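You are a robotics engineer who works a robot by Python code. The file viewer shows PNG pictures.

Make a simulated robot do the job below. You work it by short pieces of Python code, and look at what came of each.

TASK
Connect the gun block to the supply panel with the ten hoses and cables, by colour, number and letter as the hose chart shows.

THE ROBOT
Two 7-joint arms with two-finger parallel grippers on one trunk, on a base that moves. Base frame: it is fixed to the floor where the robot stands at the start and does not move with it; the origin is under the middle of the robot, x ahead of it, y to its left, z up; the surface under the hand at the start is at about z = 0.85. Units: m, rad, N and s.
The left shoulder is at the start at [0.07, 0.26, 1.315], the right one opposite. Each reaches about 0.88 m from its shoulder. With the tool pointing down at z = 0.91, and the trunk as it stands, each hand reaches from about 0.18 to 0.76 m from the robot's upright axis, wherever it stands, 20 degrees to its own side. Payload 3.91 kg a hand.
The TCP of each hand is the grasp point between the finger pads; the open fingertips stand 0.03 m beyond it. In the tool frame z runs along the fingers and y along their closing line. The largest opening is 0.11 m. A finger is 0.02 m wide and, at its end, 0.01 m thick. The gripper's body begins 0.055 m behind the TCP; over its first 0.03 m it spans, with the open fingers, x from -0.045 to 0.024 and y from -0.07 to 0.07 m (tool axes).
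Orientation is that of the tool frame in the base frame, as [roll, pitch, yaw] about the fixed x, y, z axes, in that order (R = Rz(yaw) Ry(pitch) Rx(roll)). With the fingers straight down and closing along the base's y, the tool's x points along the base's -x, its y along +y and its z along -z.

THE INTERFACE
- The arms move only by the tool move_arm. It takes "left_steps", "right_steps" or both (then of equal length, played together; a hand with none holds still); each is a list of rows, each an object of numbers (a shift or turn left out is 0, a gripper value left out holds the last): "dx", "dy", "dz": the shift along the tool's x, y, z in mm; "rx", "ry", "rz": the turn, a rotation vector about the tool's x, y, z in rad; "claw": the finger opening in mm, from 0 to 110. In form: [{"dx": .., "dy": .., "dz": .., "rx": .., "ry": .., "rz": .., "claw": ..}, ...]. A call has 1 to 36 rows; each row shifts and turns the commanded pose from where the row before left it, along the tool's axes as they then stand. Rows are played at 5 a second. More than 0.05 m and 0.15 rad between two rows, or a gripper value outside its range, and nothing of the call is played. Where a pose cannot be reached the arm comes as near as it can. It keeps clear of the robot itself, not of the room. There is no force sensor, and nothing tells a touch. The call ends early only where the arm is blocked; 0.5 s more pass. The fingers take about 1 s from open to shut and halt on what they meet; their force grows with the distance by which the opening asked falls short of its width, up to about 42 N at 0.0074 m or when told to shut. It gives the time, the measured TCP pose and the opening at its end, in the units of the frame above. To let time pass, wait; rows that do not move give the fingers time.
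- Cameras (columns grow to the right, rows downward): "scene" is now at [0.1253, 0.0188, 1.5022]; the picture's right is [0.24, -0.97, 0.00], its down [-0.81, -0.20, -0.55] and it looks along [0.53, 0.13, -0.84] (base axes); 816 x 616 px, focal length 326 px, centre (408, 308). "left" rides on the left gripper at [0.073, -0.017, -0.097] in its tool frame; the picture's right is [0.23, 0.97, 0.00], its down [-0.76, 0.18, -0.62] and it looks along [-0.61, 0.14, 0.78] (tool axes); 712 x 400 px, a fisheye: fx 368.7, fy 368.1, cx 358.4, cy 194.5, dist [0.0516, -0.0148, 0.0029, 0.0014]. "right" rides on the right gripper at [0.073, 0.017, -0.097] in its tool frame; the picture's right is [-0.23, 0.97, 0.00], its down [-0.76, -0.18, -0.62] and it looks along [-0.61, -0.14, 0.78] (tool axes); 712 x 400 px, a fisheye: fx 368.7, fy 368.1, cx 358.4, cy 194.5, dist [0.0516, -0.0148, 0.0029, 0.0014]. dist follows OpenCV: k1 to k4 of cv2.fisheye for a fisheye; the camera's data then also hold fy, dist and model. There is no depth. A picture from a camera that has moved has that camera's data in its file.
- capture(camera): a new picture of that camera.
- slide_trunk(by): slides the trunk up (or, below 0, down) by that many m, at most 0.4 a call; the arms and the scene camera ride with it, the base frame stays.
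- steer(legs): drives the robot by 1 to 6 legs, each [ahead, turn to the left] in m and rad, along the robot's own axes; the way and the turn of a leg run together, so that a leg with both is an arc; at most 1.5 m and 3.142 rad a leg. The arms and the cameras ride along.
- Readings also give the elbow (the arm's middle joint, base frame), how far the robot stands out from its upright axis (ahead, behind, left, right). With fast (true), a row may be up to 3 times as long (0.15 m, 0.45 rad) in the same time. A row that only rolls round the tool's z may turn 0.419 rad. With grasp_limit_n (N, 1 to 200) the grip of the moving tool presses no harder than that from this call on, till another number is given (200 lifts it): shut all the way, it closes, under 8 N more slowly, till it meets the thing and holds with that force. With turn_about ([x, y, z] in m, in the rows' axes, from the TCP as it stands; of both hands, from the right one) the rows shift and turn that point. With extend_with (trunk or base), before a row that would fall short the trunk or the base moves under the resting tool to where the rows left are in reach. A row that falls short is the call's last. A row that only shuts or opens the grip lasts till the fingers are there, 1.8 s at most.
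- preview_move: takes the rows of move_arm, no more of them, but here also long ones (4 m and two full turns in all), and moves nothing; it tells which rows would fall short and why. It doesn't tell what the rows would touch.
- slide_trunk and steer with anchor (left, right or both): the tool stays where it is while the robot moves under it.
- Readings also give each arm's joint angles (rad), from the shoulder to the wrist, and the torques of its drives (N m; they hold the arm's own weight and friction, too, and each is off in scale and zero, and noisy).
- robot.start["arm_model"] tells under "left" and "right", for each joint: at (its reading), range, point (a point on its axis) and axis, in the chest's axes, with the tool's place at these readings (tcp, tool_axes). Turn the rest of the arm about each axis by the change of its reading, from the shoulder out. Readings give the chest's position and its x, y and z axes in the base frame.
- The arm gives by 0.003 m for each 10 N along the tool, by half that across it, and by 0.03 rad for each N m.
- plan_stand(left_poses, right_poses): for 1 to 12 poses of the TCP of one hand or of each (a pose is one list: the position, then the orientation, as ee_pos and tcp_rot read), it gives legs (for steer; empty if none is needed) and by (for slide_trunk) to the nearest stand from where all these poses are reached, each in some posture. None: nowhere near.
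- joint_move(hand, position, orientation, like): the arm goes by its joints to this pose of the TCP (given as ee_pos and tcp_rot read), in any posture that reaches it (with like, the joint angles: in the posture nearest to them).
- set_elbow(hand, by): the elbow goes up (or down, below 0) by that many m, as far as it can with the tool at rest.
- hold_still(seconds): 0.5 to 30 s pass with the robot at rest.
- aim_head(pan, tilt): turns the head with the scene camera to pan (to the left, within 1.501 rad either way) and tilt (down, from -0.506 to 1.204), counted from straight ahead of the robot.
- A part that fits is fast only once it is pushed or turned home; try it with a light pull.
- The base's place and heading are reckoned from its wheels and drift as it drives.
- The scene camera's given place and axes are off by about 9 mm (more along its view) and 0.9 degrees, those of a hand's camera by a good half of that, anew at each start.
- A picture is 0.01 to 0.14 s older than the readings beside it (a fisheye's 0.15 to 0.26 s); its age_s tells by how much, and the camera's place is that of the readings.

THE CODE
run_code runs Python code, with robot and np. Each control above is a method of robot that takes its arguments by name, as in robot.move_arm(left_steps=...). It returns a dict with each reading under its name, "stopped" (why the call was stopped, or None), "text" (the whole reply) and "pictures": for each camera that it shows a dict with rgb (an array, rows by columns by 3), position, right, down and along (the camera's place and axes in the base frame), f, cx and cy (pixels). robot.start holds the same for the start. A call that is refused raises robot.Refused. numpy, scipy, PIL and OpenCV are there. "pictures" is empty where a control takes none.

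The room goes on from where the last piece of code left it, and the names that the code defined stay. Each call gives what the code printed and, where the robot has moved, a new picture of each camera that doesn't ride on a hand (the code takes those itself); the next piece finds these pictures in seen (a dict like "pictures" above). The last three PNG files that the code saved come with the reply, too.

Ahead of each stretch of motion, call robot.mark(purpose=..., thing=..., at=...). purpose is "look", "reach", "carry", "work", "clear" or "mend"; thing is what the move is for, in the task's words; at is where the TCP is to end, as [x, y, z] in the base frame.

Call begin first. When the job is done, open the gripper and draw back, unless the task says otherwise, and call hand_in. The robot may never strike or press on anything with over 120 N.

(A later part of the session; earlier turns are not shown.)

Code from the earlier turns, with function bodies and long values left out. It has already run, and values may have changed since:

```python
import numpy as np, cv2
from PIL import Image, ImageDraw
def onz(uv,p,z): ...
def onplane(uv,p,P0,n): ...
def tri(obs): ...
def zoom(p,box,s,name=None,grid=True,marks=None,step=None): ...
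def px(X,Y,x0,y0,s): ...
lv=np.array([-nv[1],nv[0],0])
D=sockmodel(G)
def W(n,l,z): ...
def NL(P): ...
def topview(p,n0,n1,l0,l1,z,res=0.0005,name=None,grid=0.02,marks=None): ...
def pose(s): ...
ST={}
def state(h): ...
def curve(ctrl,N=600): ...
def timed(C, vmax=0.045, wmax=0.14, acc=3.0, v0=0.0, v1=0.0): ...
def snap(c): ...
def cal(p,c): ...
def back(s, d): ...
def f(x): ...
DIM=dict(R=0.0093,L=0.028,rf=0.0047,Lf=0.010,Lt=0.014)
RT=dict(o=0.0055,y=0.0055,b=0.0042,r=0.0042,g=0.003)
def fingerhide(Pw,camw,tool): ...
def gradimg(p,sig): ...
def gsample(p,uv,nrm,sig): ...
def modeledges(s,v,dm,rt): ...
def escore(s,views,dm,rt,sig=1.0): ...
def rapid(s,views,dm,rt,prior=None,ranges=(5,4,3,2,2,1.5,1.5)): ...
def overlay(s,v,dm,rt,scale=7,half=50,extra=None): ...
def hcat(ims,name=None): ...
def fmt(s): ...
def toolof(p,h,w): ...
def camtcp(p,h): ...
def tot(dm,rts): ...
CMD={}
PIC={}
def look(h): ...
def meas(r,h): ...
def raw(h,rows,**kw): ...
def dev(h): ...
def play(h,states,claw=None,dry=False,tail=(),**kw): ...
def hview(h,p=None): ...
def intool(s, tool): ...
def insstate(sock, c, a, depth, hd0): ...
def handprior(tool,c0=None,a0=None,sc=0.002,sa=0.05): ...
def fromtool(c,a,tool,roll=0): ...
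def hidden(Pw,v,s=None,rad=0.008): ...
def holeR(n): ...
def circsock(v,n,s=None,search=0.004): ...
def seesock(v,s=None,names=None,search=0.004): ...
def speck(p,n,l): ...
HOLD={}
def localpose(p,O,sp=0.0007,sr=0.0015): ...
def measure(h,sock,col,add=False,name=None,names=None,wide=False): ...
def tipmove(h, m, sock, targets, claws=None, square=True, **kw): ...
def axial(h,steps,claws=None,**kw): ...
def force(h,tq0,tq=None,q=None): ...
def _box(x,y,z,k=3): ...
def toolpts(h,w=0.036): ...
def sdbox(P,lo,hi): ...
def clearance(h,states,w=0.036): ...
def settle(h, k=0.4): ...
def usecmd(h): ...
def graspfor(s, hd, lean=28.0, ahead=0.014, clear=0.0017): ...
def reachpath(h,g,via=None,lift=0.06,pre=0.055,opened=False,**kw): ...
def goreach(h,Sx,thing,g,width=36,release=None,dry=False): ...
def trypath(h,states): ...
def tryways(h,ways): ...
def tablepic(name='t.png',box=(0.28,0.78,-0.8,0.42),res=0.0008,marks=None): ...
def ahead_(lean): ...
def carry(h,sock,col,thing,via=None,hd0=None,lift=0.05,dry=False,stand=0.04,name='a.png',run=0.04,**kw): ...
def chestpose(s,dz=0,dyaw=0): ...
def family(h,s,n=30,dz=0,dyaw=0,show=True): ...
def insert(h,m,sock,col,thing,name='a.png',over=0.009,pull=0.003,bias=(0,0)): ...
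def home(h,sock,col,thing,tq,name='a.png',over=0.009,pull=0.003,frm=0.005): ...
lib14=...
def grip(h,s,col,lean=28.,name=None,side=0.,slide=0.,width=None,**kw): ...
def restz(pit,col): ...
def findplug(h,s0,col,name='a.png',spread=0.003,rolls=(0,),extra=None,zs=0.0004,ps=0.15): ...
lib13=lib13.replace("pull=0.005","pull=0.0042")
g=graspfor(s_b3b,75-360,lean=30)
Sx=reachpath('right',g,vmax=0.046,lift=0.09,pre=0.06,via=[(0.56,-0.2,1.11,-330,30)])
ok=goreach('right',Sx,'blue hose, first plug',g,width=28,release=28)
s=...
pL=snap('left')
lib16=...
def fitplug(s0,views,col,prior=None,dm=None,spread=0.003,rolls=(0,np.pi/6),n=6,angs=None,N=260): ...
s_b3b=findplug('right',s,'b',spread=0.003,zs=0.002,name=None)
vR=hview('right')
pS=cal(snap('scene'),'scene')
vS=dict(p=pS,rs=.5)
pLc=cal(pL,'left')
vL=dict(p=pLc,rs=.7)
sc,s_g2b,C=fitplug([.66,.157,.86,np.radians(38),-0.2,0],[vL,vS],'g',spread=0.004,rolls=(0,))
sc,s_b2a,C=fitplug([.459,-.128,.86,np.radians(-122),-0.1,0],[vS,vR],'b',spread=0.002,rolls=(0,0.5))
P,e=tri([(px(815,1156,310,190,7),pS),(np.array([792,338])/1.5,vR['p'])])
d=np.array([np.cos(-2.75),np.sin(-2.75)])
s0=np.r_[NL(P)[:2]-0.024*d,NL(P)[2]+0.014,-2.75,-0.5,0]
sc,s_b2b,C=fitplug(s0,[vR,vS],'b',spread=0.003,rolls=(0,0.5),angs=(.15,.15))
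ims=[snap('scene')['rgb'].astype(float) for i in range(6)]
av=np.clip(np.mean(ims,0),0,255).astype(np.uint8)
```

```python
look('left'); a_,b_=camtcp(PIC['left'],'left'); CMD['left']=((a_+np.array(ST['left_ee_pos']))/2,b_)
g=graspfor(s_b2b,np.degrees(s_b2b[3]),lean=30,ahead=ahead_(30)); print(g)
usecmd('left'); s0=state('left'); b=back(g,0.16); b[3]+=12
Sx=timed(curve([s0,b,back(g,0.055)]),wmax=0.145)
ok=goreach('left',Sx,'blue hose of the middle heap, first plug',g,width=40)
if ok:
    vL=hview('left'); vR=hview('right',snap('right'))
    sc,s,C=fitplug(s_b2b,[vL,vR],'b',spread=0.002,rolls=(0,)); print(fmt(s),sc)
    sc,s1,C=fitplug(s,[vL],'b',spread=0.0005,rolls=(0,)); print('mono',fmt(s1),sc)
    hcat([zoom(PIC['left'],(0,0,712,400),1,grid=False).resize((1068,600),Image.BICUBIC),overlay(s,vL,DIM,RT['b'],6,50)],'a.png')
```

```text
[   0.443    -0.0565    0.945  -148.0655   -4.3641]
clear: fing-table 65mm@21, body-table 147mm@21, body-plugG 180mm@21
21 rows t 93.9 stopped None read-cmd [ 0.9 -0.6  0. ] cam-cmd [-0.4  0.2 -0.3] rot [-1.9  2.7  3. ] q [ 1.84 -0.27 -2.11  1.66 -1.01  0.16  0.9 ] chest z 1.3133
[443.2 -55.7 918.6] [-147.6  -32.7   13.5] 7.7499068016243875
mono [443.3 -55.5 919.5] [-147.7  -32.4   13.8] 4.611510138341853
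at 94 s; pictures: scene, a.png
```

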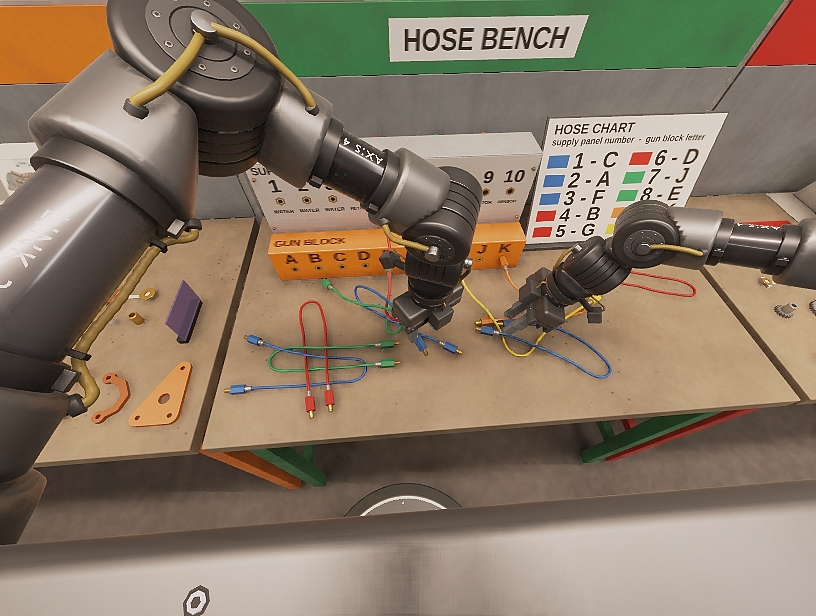

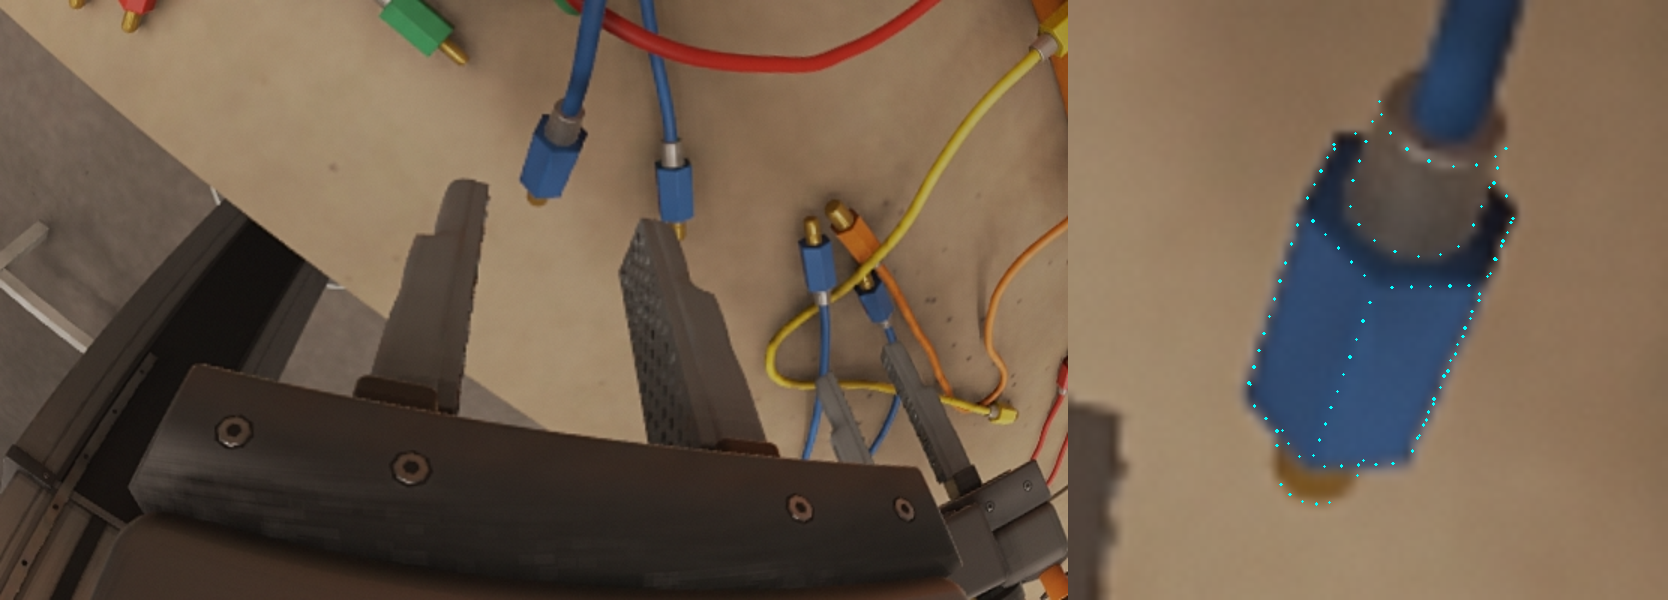

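```python
lib14=lib14.replace("rolls=(0,),spread=0.0007","rolls=(0,) if abs(s[5])<0.1 else (0,-s[5]),spread=0.0007"); exec(lib14); open('lib14.py','w').write(lib14)
ok=grip('left',s,'b',lean=29,name='b.png')
if ok:
    usecmd('left'); s0=state('left'); u=s0.copy(); u[2]+=0.11; u[0]+=0.01
    Sx=timed(curve([s0,u,(0.53,0.09,1.13,-70,22),(0.61,0.30,1.17,0,35)]),vmax=0.035,wmax=0.14)
    clearance('left',Sx,0.017)
    robot.mark(purpose='carry',thing='blue hose, drawn out of the heap toward socket A',at=W(*Sx[-1][:3]).tolist())
    play('left',Sx); settle('left')
    zoom(snap('scene'),(190,150,490,390),5,'a.png',grid=False)
```

```text
left 6 rows t 96.0 stopped None at [444.2 -57.  944.9] [-147.6   -3.7] err [ 1.  -1.3 -0.4] grip 0.0168 q [ 1.64 -0.24 -2.09  1.54 -1.08  0.04  0.79] chest z 1.3178 
    read-cmd [ 0.4  0.2 -0.2] cam-cmd [ 0.6 -1.  -0.6] rot [-1.7  1.6  1.8]
in hand [-1.2 -0.2 25.3] lean 29.0 roll 13.1 planned [-1.8  0.  26.6] score 4.2
clear: fing-table 72mm@0, fing-panel 124mm@23, body-table 155mm@0
left 24 rows t 101.3 stopped None at [ 609.2  299.  1170.1] [ 0. 35.] err [-0.8 -1.   0.1] grip 0.0168 q [ 1.88  0.8  -1.74  1.93 -1.29 -0.33  2.68] chest z 1.3126 
    read-cmd [-1.4 -1.3 -0.4] cam-cmd [-0.8 -1.   0.1] rot [-3.  -0.4  1.9]
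at 101 s; pictures: scene, b.png, a.png
```

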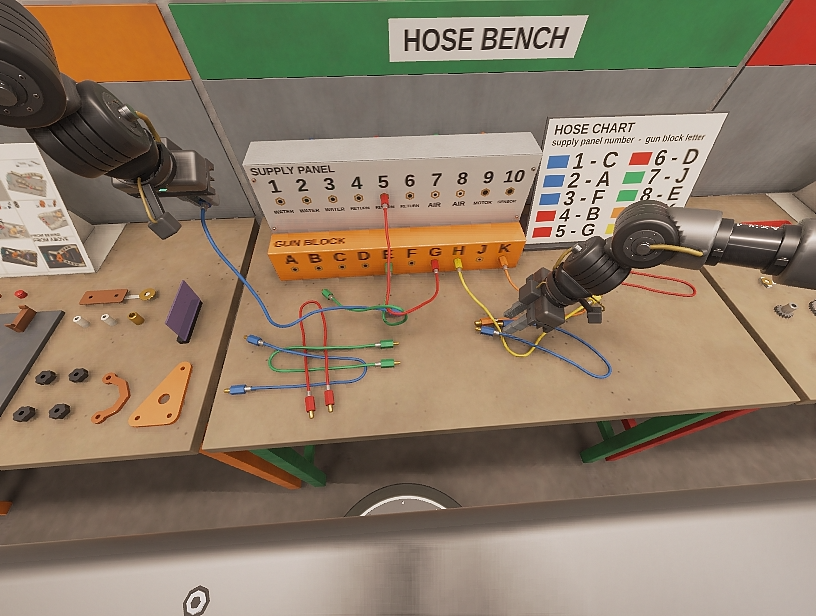

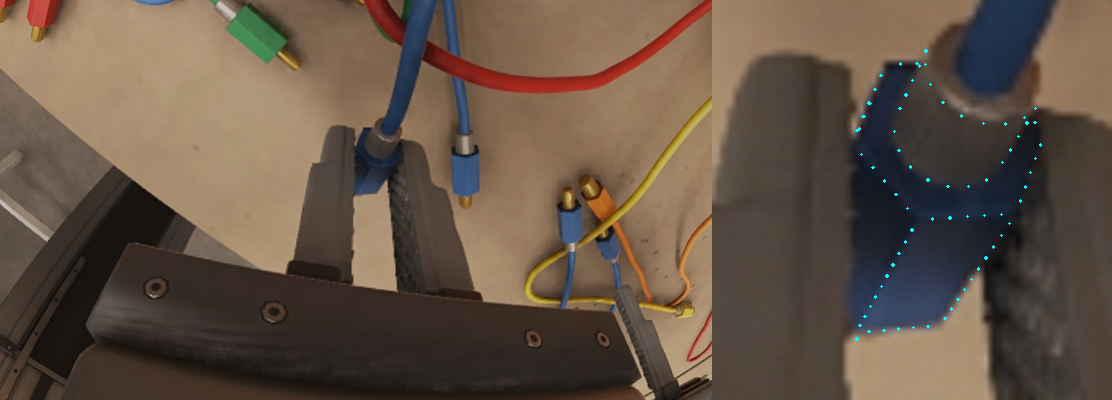

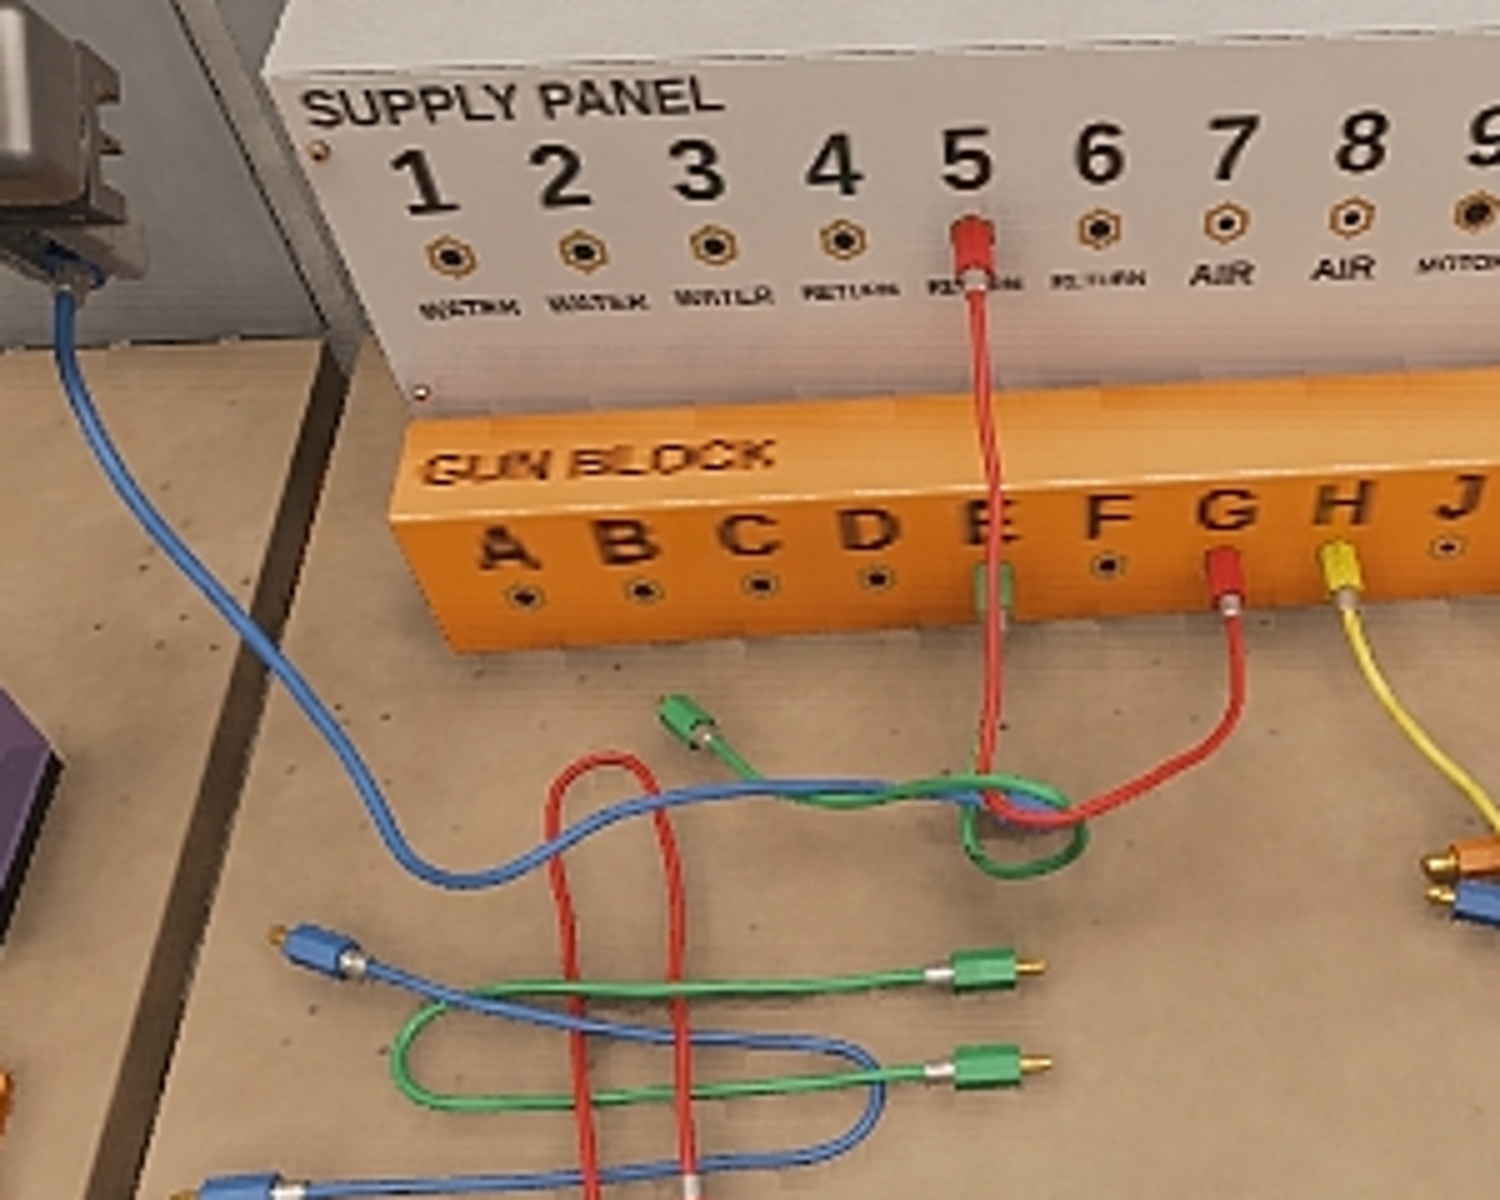

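```python
usecmd('left'); s0=state('left')
Sx=timed(curve([s0,(0.60,0.46,1.18,8,35)]),vmax=0.025,wmax=0.14)
robot.mark(purpose='carry',thing='blue hose, drawn out of the heap toward socket A',at=W(*Sx[-1][:3]).tolist())
play('left',Sx); settle('left')
zoom(snap('scene'),(150,150,450,390),5,'a.png',grid=False)
```

```text
left 10 rows t 103.6 stopped None at [ 598.8  461.3 1179.2] [ 7.8 35.1] err [-1.2  1.3 -0.8] grip 0.0168 q [ 1.93  1.1  -1.76  1.8  -1.24 -0.26  2.38] chest z 1.3138 
    read-cmd [-0.7  0.1 -0.3] cam-cmd [-1.2  1.3 -0.8] rot [ 4.2 -1.1  0.6]
at 104 s; pictures: scene, a.png
```

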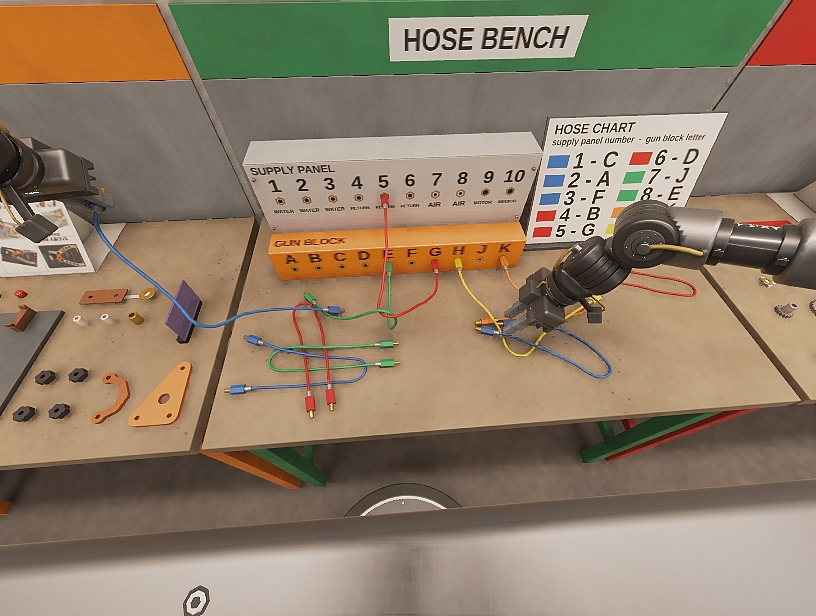

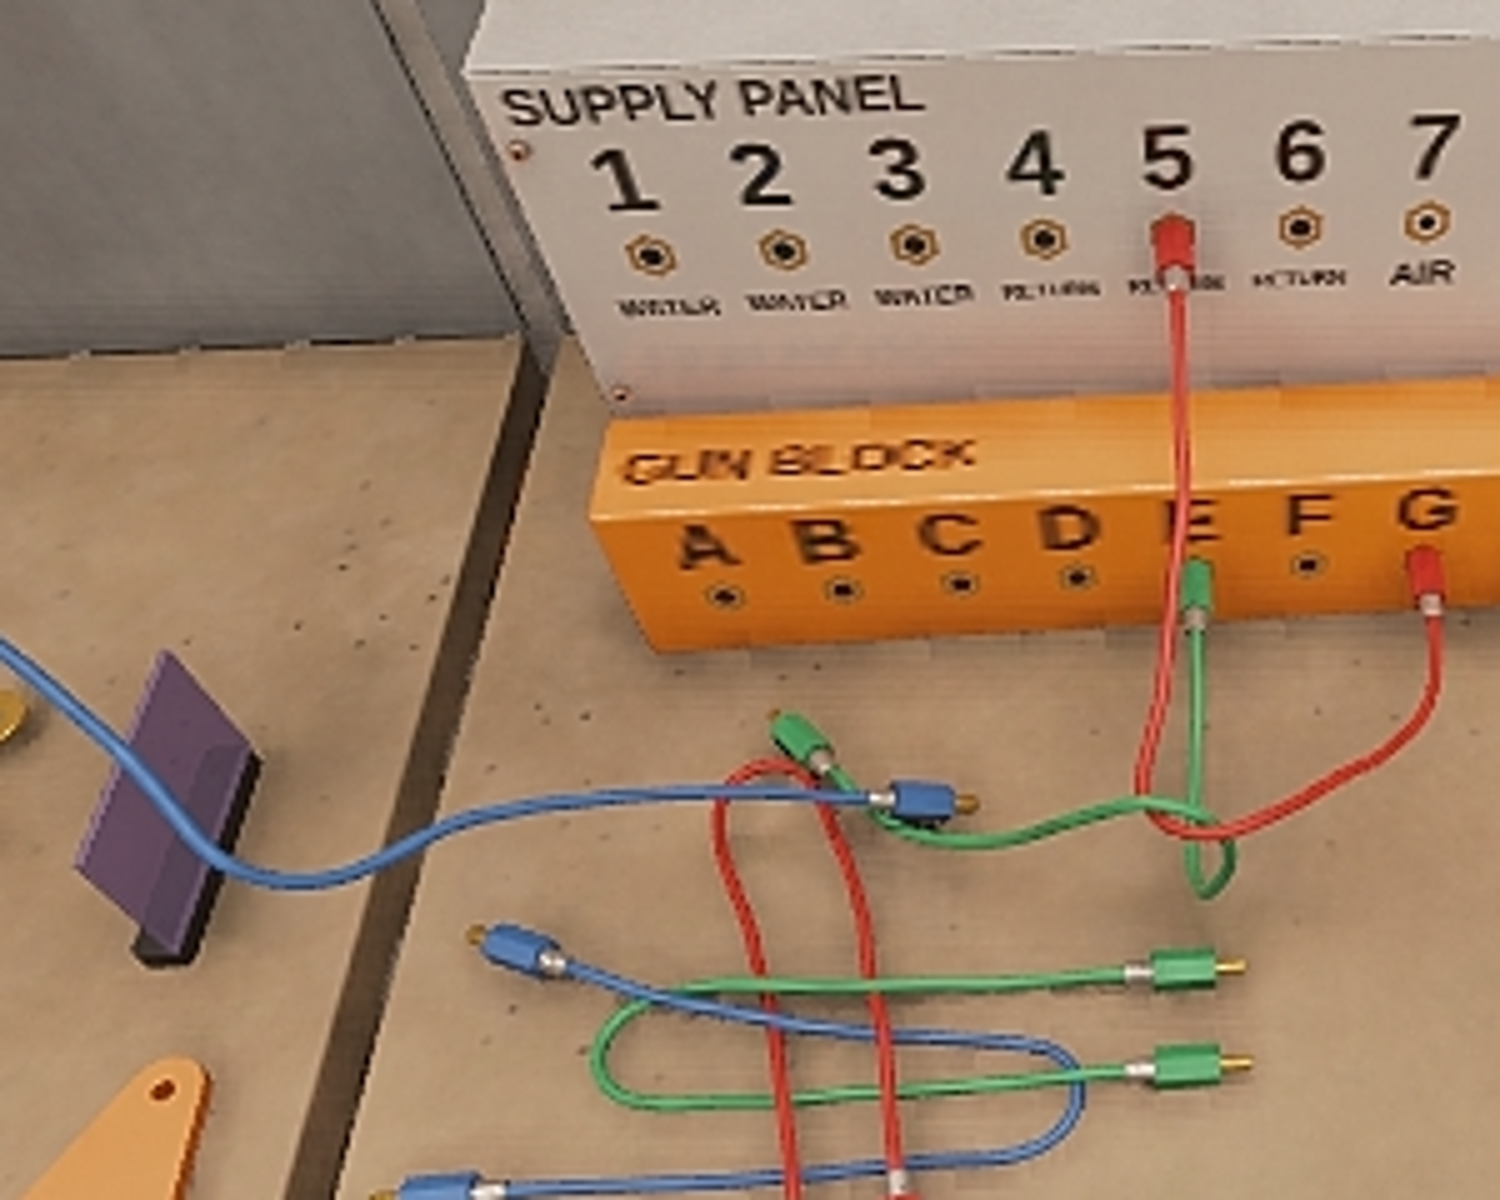

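```python
look('right'); vR=hview('right'); vR['tool']=(vR['tool'][0],vR['tool'][1],0.030); pS=cal(snap('scene'),'scene'); vS=dict(p=pS,rs=.5)
s_b3b=findplug('right',s_b3b,'b',spread=0.001,zs=0.002,name=None)
sc,s_o1b,C=fitplug([.514,-.228,.858,np.radians(100),0,0],[vR,vS],'o',lambda s:[(s[2]-.859)/.001,s[4]/.05],spread=0.003,rolls=(0,0.5)); print(fmt(s_o1b))
def footprint(g,w,zlev):
    p,R=pose(g); out=[]
    for sy in(-1,1):
        for x in(-.01,.01):
            for y in(w/2,w/2+.01): out.append(NL(p+R@np.array([x,sy*y,0.03]))[:2])
    return out
g=graspfor(s_b3b,np.degrees(s_b3b[3])-360,lean=30,ahead=ahead_(30))
a=topview(vR['p'],0.45,0.56,-0.30,-0.17,0.862,0.0002,grid=0.01,marks=footprint(g,0.024,0))
b=topview(pS,0.45,0.56,-0.30,-0.17,0.862,0.0002,grid=0.01,marks=footprint(g,0.024,0))
hcat([a,b,overlay(s_o1b,vR,DIM,RT['o'],5,50)],'a.png')
d=s_o1b[:2]-s_b3b[:2]; h=s_b3b[3]; print('orange along,perp',d@[np.cos(h),np.sin(h)]*1e3,d@[-np.sin(h),np.cos(h)]*1e3,np.degrees(s_o1b[3]-h))
```

```text
plug [ 496.1 -220.8  862.1] [66.9 -7.7 -4.8] score 4.0 moved [ 0.7 -2.4  2.2] dz 1.7
[ 508.  -224.5  859.1] [98.2 -0.6 23.4]
orange along,perp 1.275500157235323 -12.403842508331671 31.31265087718845
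at 106 s; pictures: a.png
```

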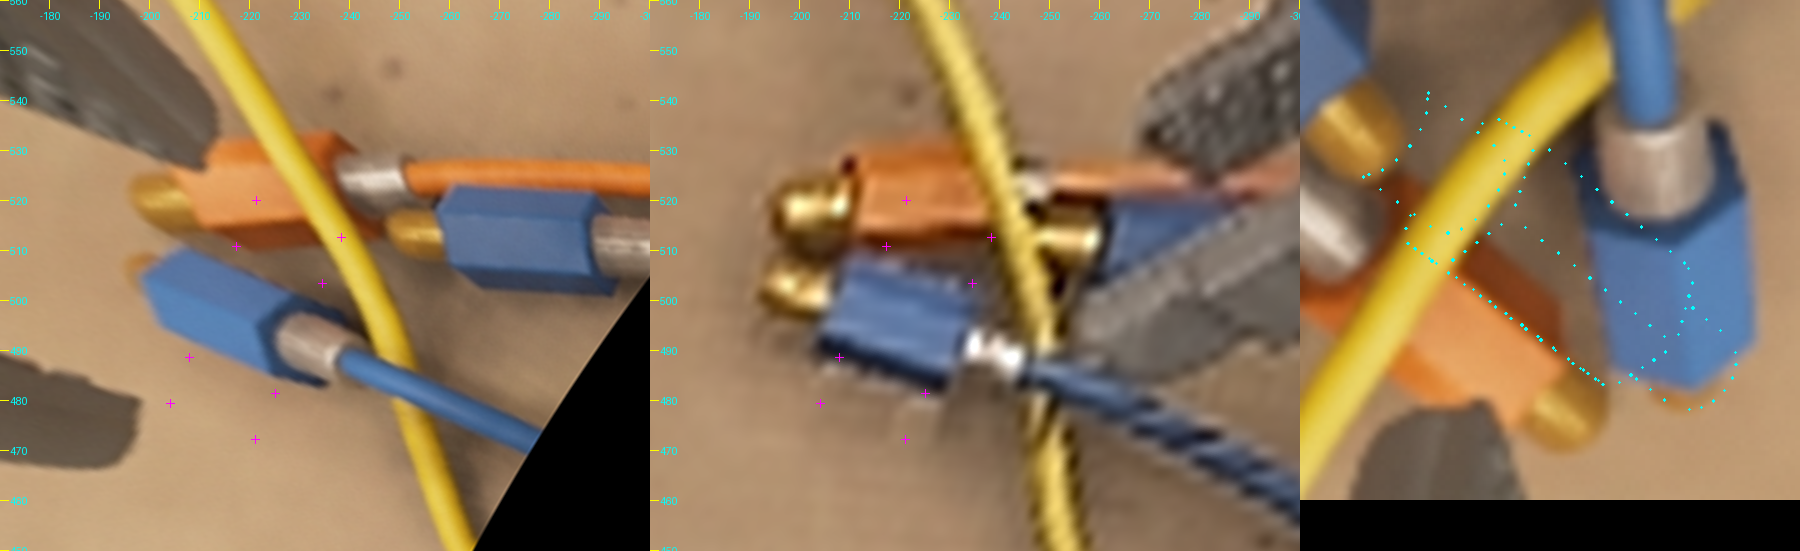

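```python
h='right'; usecmd(h); s0=state(h); hd=66-360
q=np.array([0.474,-0.278,0.8835,hd,22]); q1=q.copy(); q1[2]+=0.03
Sx=timed(curve([s0,q1,q]),vmax=0.018,acc=2); clearance(h,Sx,0.018)
robot.mark(purpose='reach',thing='blue hose behind its jammed plug',at=W(*q[:3]).tolist())
r=play(h,Sx,claw=18,tail=[{'claw':0}],grasp_limit_n=20)
zoom(PIC[h],(0,0,712,400),2,'a.png',grid=False)
```

```text
clear: fing-table 2mm@5, body-table 76mm@5, cam-table 77mm@5
right 7 rows t 108.9 stopped None at [ 473.5 -276.7  883.1] [-293.8   21.8] err [-0.5  1.3 -0.4] grip 0.0054 q [ 1.24  0.9  -1.77  1.83 -0.8  -0.19  1.2 ] chest z 1.3157 
    read-cmd [-0.8 -0.4  0.8] cam-cmd [-0.5  1.3 -0.4] rot [-2.2  3.6 -2.5]
at 109 s; pictures: scene, a.png
```

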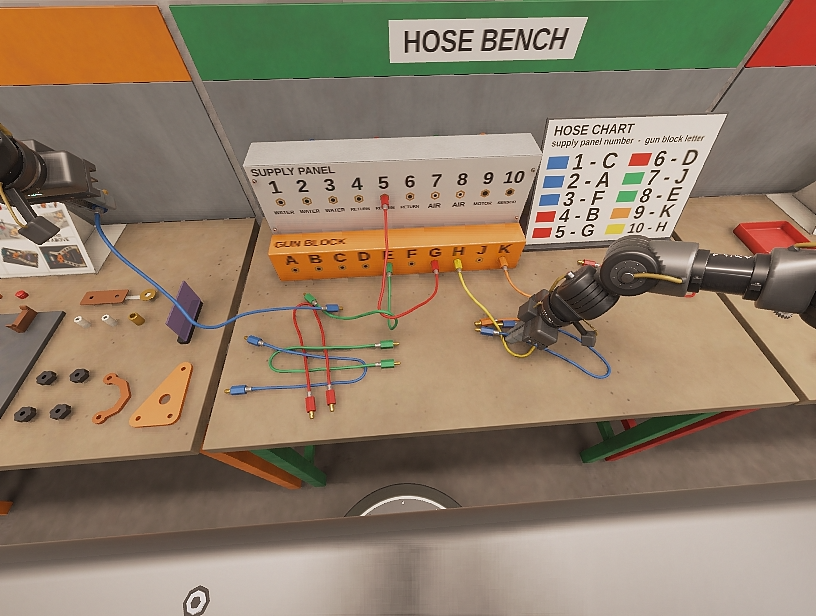

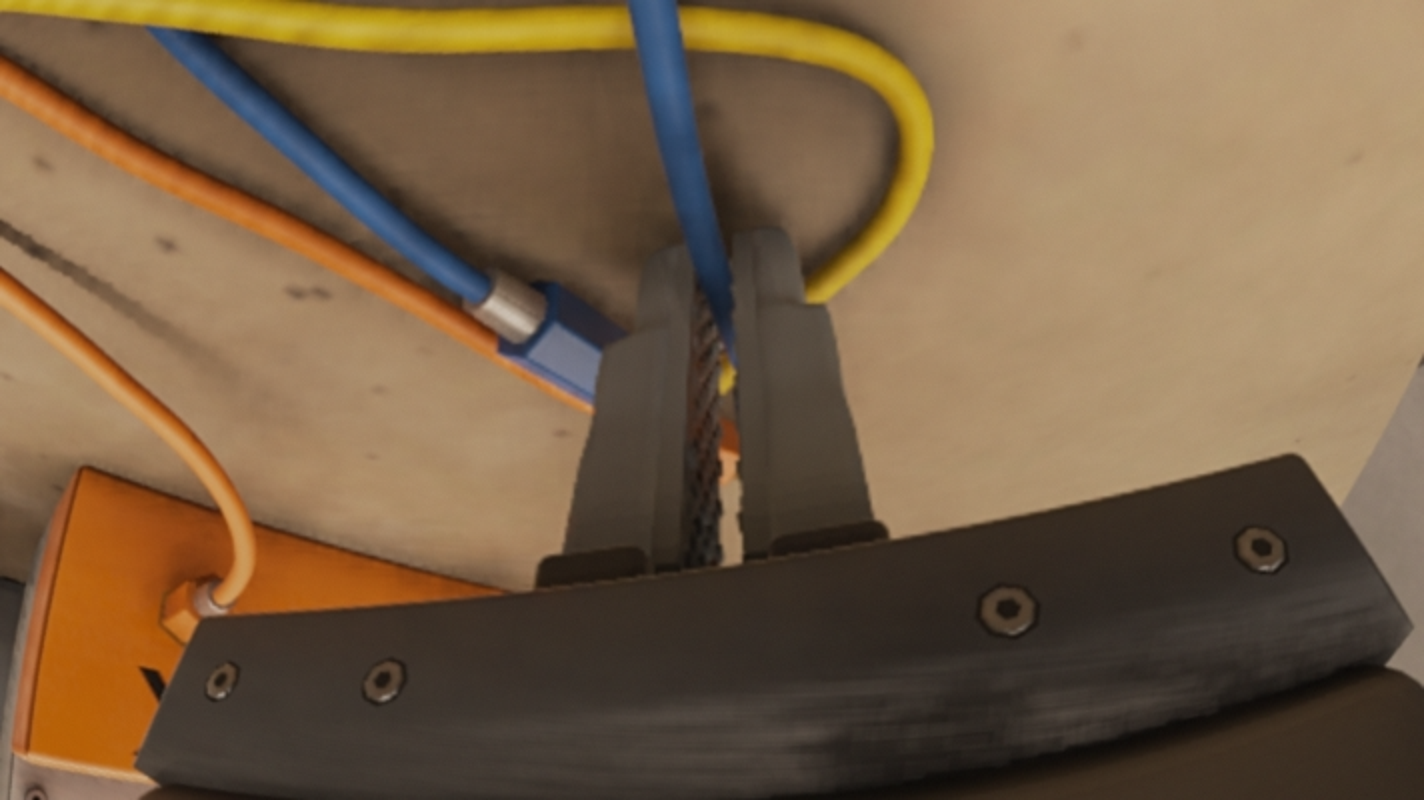

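```python
usecmd(h); s0=state(h); e_=np.array([0.452,-0.205,0.8825,70-360,23]); a=s0.copy(); a[2]+=0.035; b=e_.copy(); b[2]+=0.035
Sx=timed(curve([s0,a,b,e_]),vmax=0.025,acc=2)
robot.mark(purpose='carry',thing='blue hose plug to free bench, to grip its hexagon',at=W(*e_[:3]).tolist())
r=play(h,Sx,tail=[{'claw':34}],grasp_limit_n=20); settle(h)
hr=np.radians(68); s=findplug(h,np.array([0.452+0.062*np.cos(hr),-0.205+0.062*np.sin(hr),0.859,hr,-0.05,0]),'b',spread=0.004,zs=0.001,rolls=(0,0.5))
```

```text
right 8 rows t 111.1 stopped None at [ 452.1 -205.7  881.1] [-290.2   22.9] err [ 0.1 -0.7 -1.4] grip 0.0345 q [ 1.23  0.78 -1.79  1.92 -0.8  -0.3   1.3 ] chest z 1.3111 
    read-cmd [ 0.8 -1.1 -0.9] cam-cmd [ 0.1 -0.7 -1.4] rot [-3.   1.5  4.8]
plug [ 466.8 -134.3  857.3] [71.1 -1.3 -0.3] score 2.4 moved [-8.4 13.2 -1.7] dz -0.9
at 111 s; pictures: scene, a.png
```

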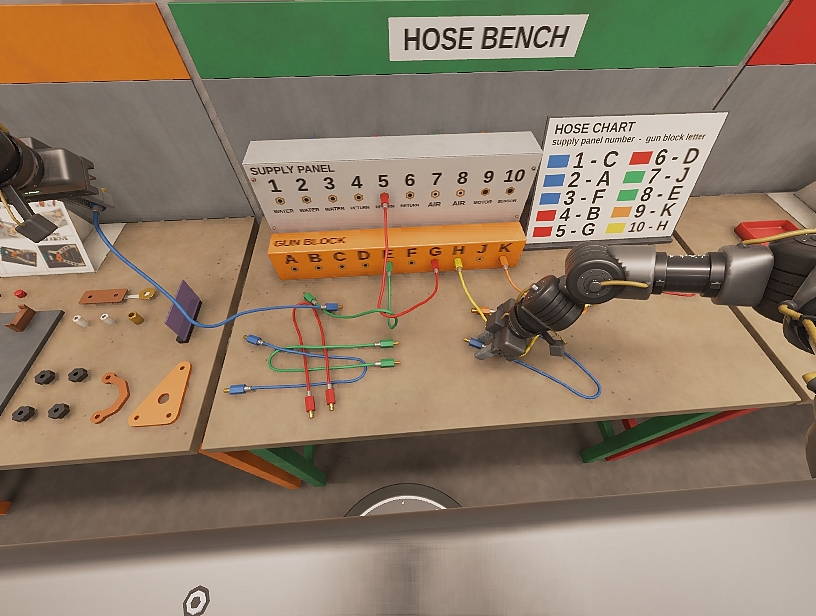

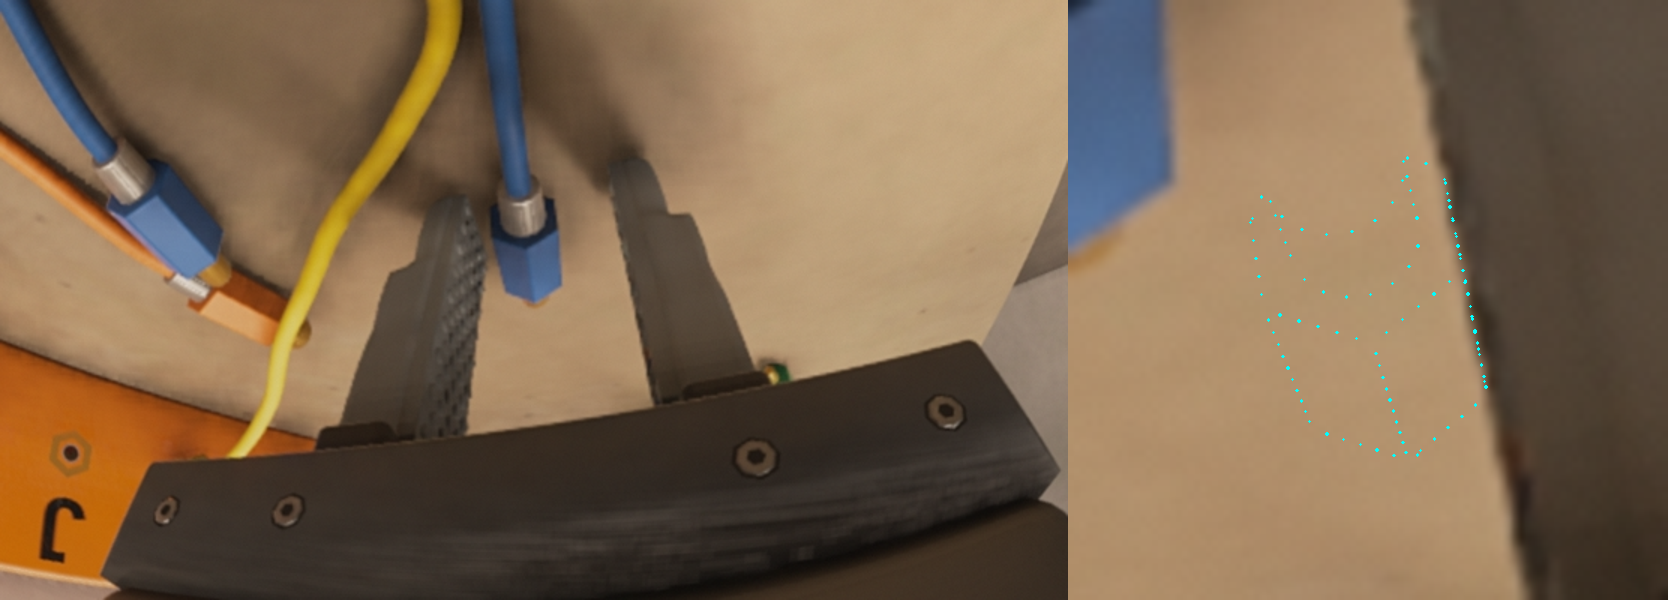

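```python
def guess(p,rear,front,z=0.86):
    a=NL(onz(np.array(rear,float),p,z+0.005)); b=NL(onz(np.array(front,float),p,z+0.005)); d=(b-a)[:2]; d/=np.linalg.norm(d)
    return np.r_[a[:2]+d*0.026,z,np.arctan2(d[1],d[0]),0,0]
s0=guess(cal(PIC[h],h),np.array([519,197])/1.5,np.array([536,300])/1.5); print(fmt(s0))
s=findplug(h,s0,'b',spread=0.003,zs=0.001,rolls=(0,0.5))
```

```text
[ 462.9 -192.8  860. ] [61.6  0.   0. ]
plug [ 465.6 -188.5  857.6] [61.4 -0.4 -0.1] score 4.2 moved [ 2.8  4.3 -2.4] dz -0.9
at 111 s; pictures: a.png
```

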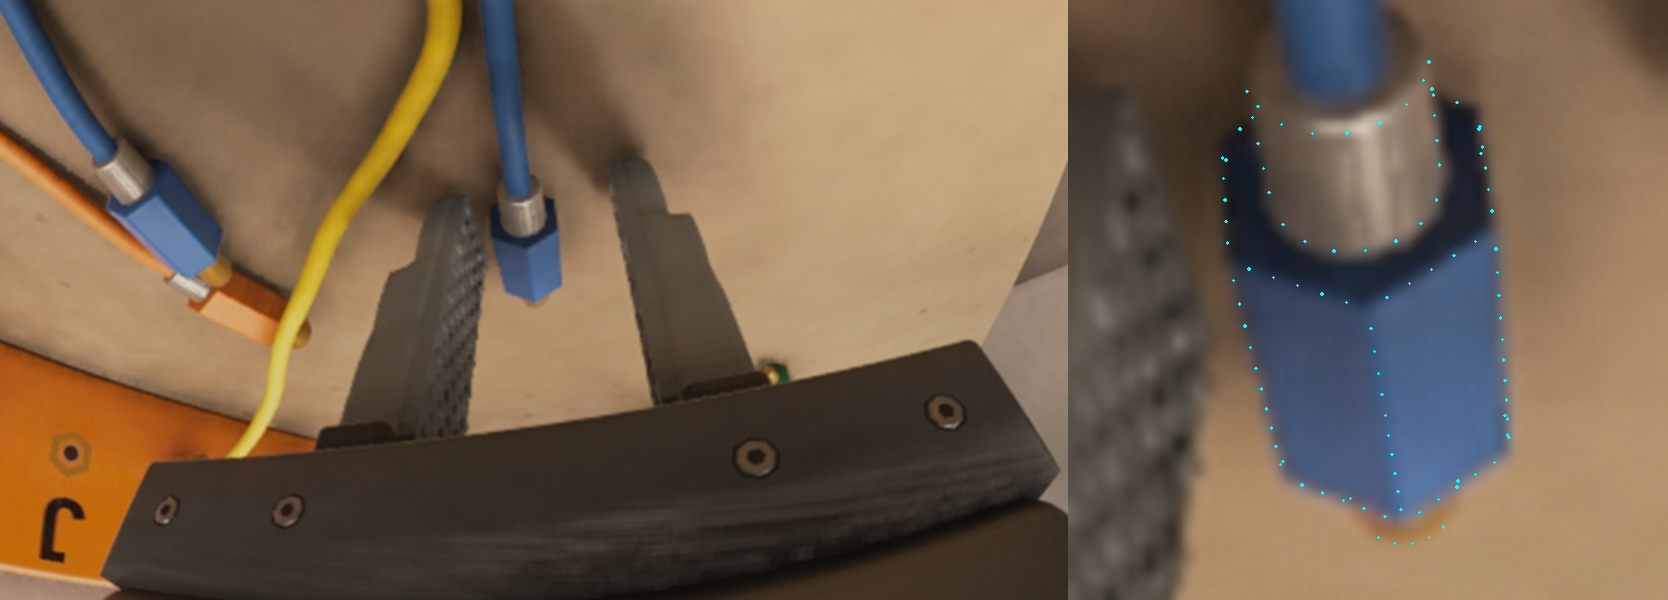

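```python
lib14=lib14.replace("width=None,**kw):","width=None,direct=False,**kw):").replace("    else: Sx=timed(curve([s0,back(g,0.03),g]),vmax=0.02,acc=2)","    elif direct: Sx=timed(curve([s0,g]),vmax=0.01,wmax=0.07,acc=2)\n    else: Sx=timed(curve([s0,back(g,0.03),g]),vmax=0.02,acc=2)").replace("tail=[{'claw':0}])","tail=[{'claw':0}],grasp_limit_n=200)")
exec(lib14); open('lib14.py','w').write(lib14)
robot.mark(purpose='reach',thing='blue hose, first plug',at=W(0.459,-0.2,0.883).tolist())
ok=grip(h,s,'b',lean=27,name='b.png',direct=True)
lib12b=r'''
def carry(h,sock,col,thing,via=None,hd0=None,lift=0.05,dry=False,stand=0.04,name='a.png',run=0.04,last=None,**kw):
    c,a,roll=HOLD[h]; usecmd(h); s0=state(h)
    hd0=hd0 if hd0 is not None else (-360 if h=='right' else 0)
    tg=insstate(D[sock],c,a,stand,hd0); u=s0.copy(); u[2]+=lift
    pre=[tg+np.r_[x,0,0][:5] for x in (last or [(-run,0,0.004)])]
    Sx=timed(curve([s0]+([u] if lift else [])+[np.array(x,float) for x in (via or [])]+pre+[tg]),**{'vmax':0.04,'wmax':0.145,**kw})
    clearance(h,list(Sx[1:])+[insstate(D[sock],c,a,0.001,hd0)],0.017)
    if len(Sx)<=34: ok=trypath(h,list(Sx)+[insstate(D[sock],c,a,0.02,hd0),insstate(D[sock],c,a,-0.009,hd0)])
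    else: ok=trypath(h,list(Sx[1::2])+[insstate(D[sock],c,a,-0.009,hd0)])
    if dry or not ok: print(len(Sx),'rows'); return Sx if dry else None
    robot.mark(purpose='carry',thing=thing,at=W(*tg[:3]).tolist()); usecmd(h)
    play(h,Sx); settle(h)
    m=measure(h,sock,col,add=True,name=name); HOLD[h]=(m['c'],m['a'],m['s'][5]); m['tq']=np.array(ST[h+'_joint torques']); return m
'''
exec(lib12b); open('lib12b.py','w').write(lib12b)
if ok:
    Sx=carry(h,'F','b','',lift=0.09,via=[(0.56,-0.125,0.985,-355,27)],last=[(-0.008,-0.025,0.045),(-0.002,-0.018,0.004)],dry=True); print(Sx.round(3))
```

```text
right 6 rows t 113.0 stopped None at [ 460.1 -199.5  884.2] [-298.3   26.5] err [0.8 0.7 2. ] grip 0.0175 q [ 1.19  0.8  -1.75  1.95 -0.73 -0.38  1.38] chest z 1.3111 
    read-cmd [-0.6 -0.3  1.3] cam-cmd [0.8 0.3 1. ] rot [ 0.4  2.1 -3.1]
in hand [-1.1  0.3 28.7] lean 27.4 roll -1.5 planned [-0.9  0.  28. ] score 3.5
clear: fing-block 6mm@13, fing-plugG 16mm@10, fing-table 29mm@0
   -> every row is in reach
14 rows
[[   0.459   -0.2      0.891 -298.492   26.65 ]
 [   0.461   -0.199    0.91  -299.172   26.654]
 [   0.467   -0.194    0.94  -302.622   26.675]
 [   0.48    -0.184    0.965 -310.31    26.723]
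 [   0.494   -0.174    0.975 -318.116   26.771]
 [   0.508   -0.163    0.979 -325.923   26.82 ]
 [   0.522   -0.153    0.98  -333.729   26.871]
 [   0.538   -0.141    0.981 -341.536   26.933]
 [   0.556   -0.128    0.981 -349.342   27.015]
 [   0.581   -0.11     0.976 -356.816   27.161]
 [   0.607   -0.09     0.959 -359.516   27.355]
 [   0.616   -0.081    0.932 -360.049   27.397]
 [   0.619   -0.068    0.919 -360.049   27.397]
 [   0.62    -0.062    0.917 -360.049   27.397]]
at 113 s; pictures: scene, b.png
```

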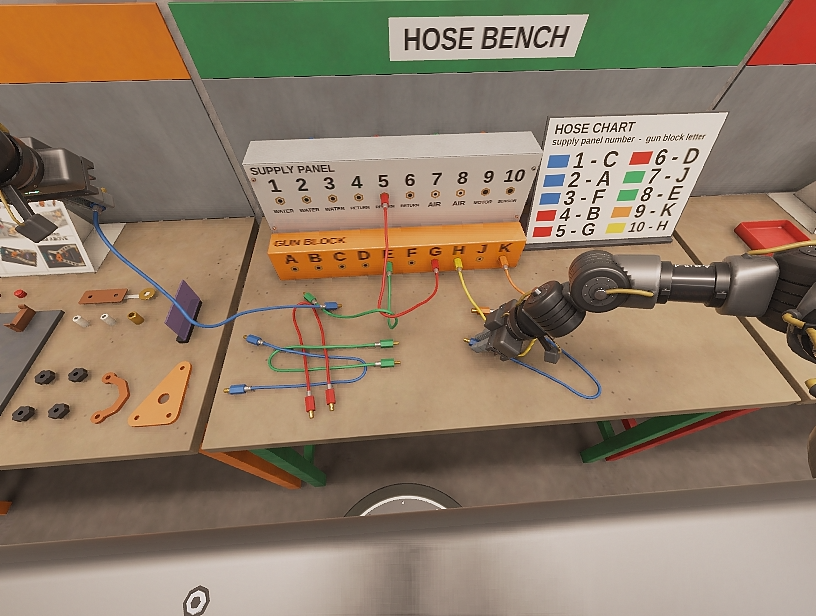

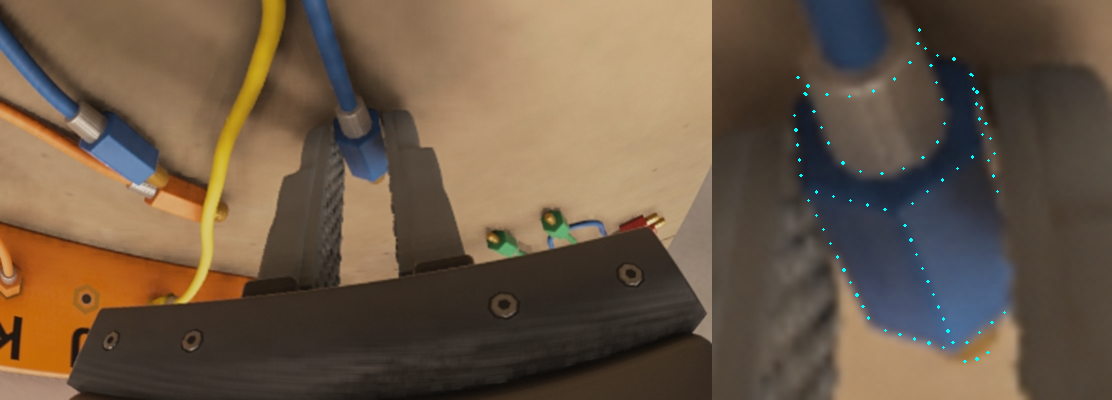

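```python
m=carry(h,'F','b','blue hose to socket F',lift=0.09,via=[(0.56,-0.125,0.985,-355,27)],last=[(-0.008,-0.025,0.045),(-0.002,-0.018,0.004)])
```

```text
clear: fing-block 6mm@13, fing-plugG 16mm@10, fing-table 29mm@0
   -> every row is in reach
right 14 rows t 116.3 stopped None at [619.2 -62.5 917.4] [-359.7   27.3] err [-0.8 -0.5  0. ] grip 0.0175 q [ 1.34  0.13 -1.74  1.33 -1.1  -0.61  2.67] chest z 1.3157 
    read-cmd [-1.9  0.8  0.5] cam-cmd [-0.8 -0.5  0. ] rot [-3.6  1.1 -5.5]
sockets off l,z: C(1.6,-1.8|r4.70 n47 c0.36) D(1.5,-1.7|r4.74 n48 c0.30) F(1.3,-1.6|r4.62 n27 c0.23) J(1.4,-1.4|r3.38 n44 c0.31)
in hand [-1.5 -0.  29. ] lean 27.2 side -0.4 | tip-socket [-25.2  -2.1   1.5] plug yaw,pitch,roll [-0.2  0.2 -0.3] | pic corr [-0.9  1.5 -0.3 -0.8 -0.9  1. ]
at 116 s; pictures: scene, a.png
```

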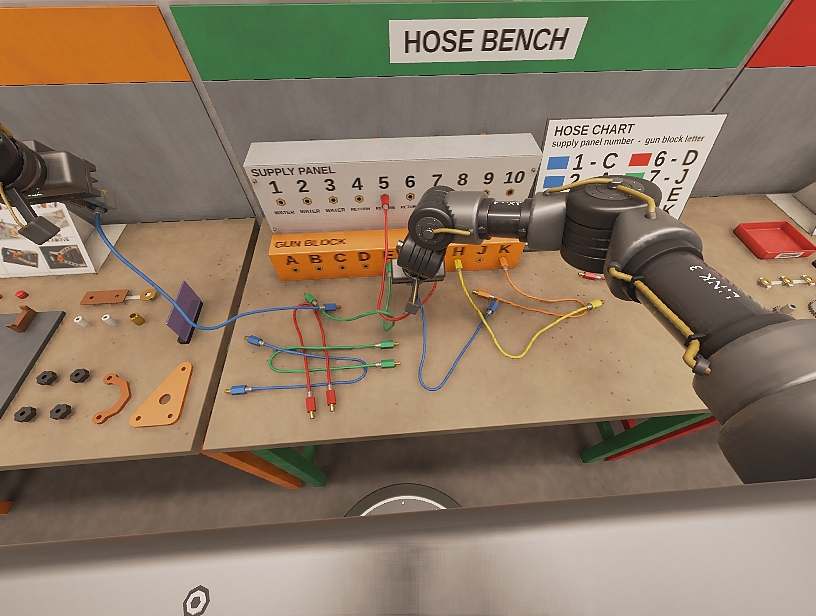

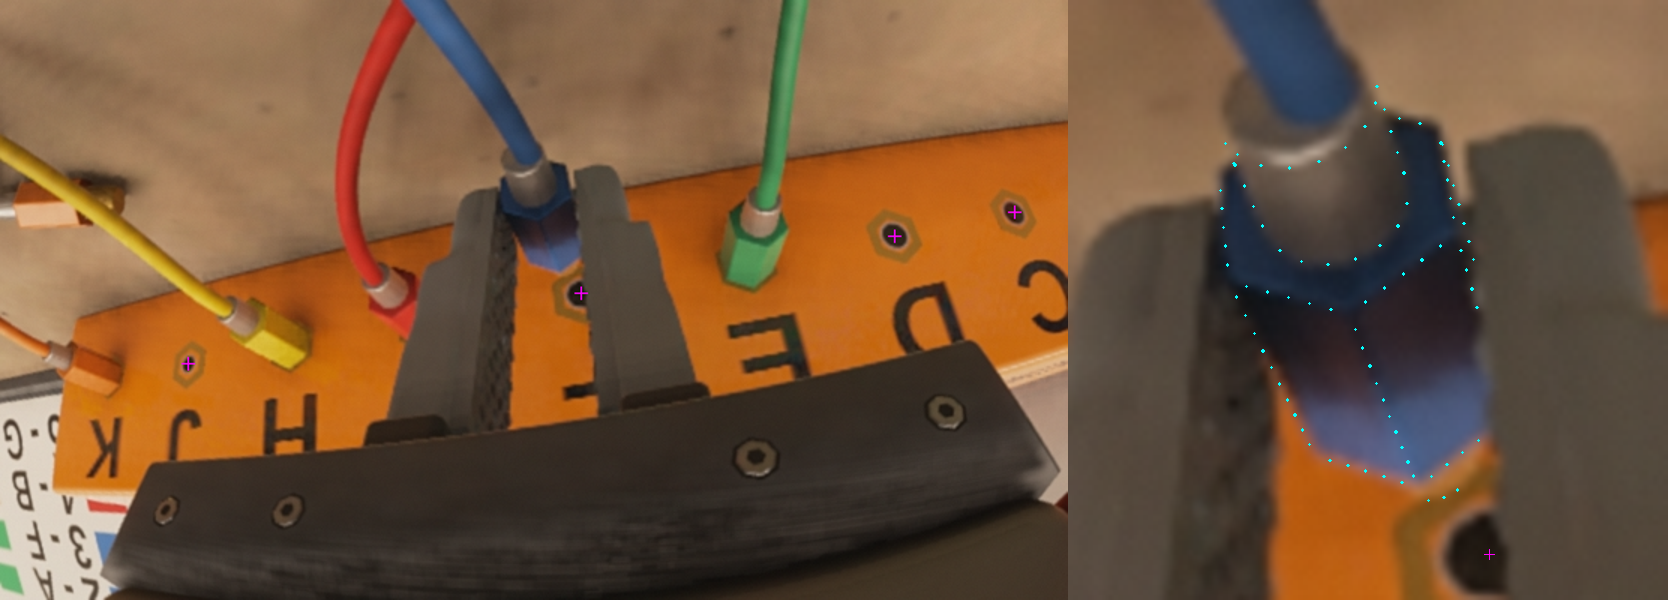

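```python
ok,m3=insert('right',m,'F','b','blue hose plug')
pS=tablepic('b.png',box=(0.28,0.72,-0.6,0.40),res=0.00055)
```

```text
t 117.8 stopped None read-cmd [-4.1  1.3  0.8] cam-cmd [-2.9 -0.2  1.4] rot [-4.3  2.9 -3.5] tq [19.0, 0.54, 6.93, -1.95, 1.75, -2.4, -0.01]
sockets off l,z: C(-1.3,0.6|r4.74 n48 c0.38) D(-1.0,0.6|r4.76 n47 c0.29) J(1.1,0.8|r3.37 n47 c0.36)
in hand [-1.5  0.  28.9] lean 27.1 side -0.2 | tip-socket [1.1 2.3 0.4] plug yaw,pitch,roll [ 0.3 -0.1  0.5] | pic corr [ 0.1 -0.5 -0.8  0.4 -0.2  0.3]
  entered: force [10.5 -0.7 -1.4]
sockets off l,z: C(-1.3,0.6|r4.74 n48 c0.38) D(-1.0,0.6|r4.76 n47 c0.29) J(1.1,0.8|r3.37 n47 c0.36)
in hand [-1.5  0.  28.9] lean 27.1 side -0.2 | tip-socket [1.1 2.3 0.4] plug yaw,pitch,roll [ 0.3 -0.1  0.5] | pic corr [ 0.1 -0.5 -0.8  0.4 -0.2  0.3]
NOT ENTERED
at 118 s; pictures: scene, a.png, b.png
```

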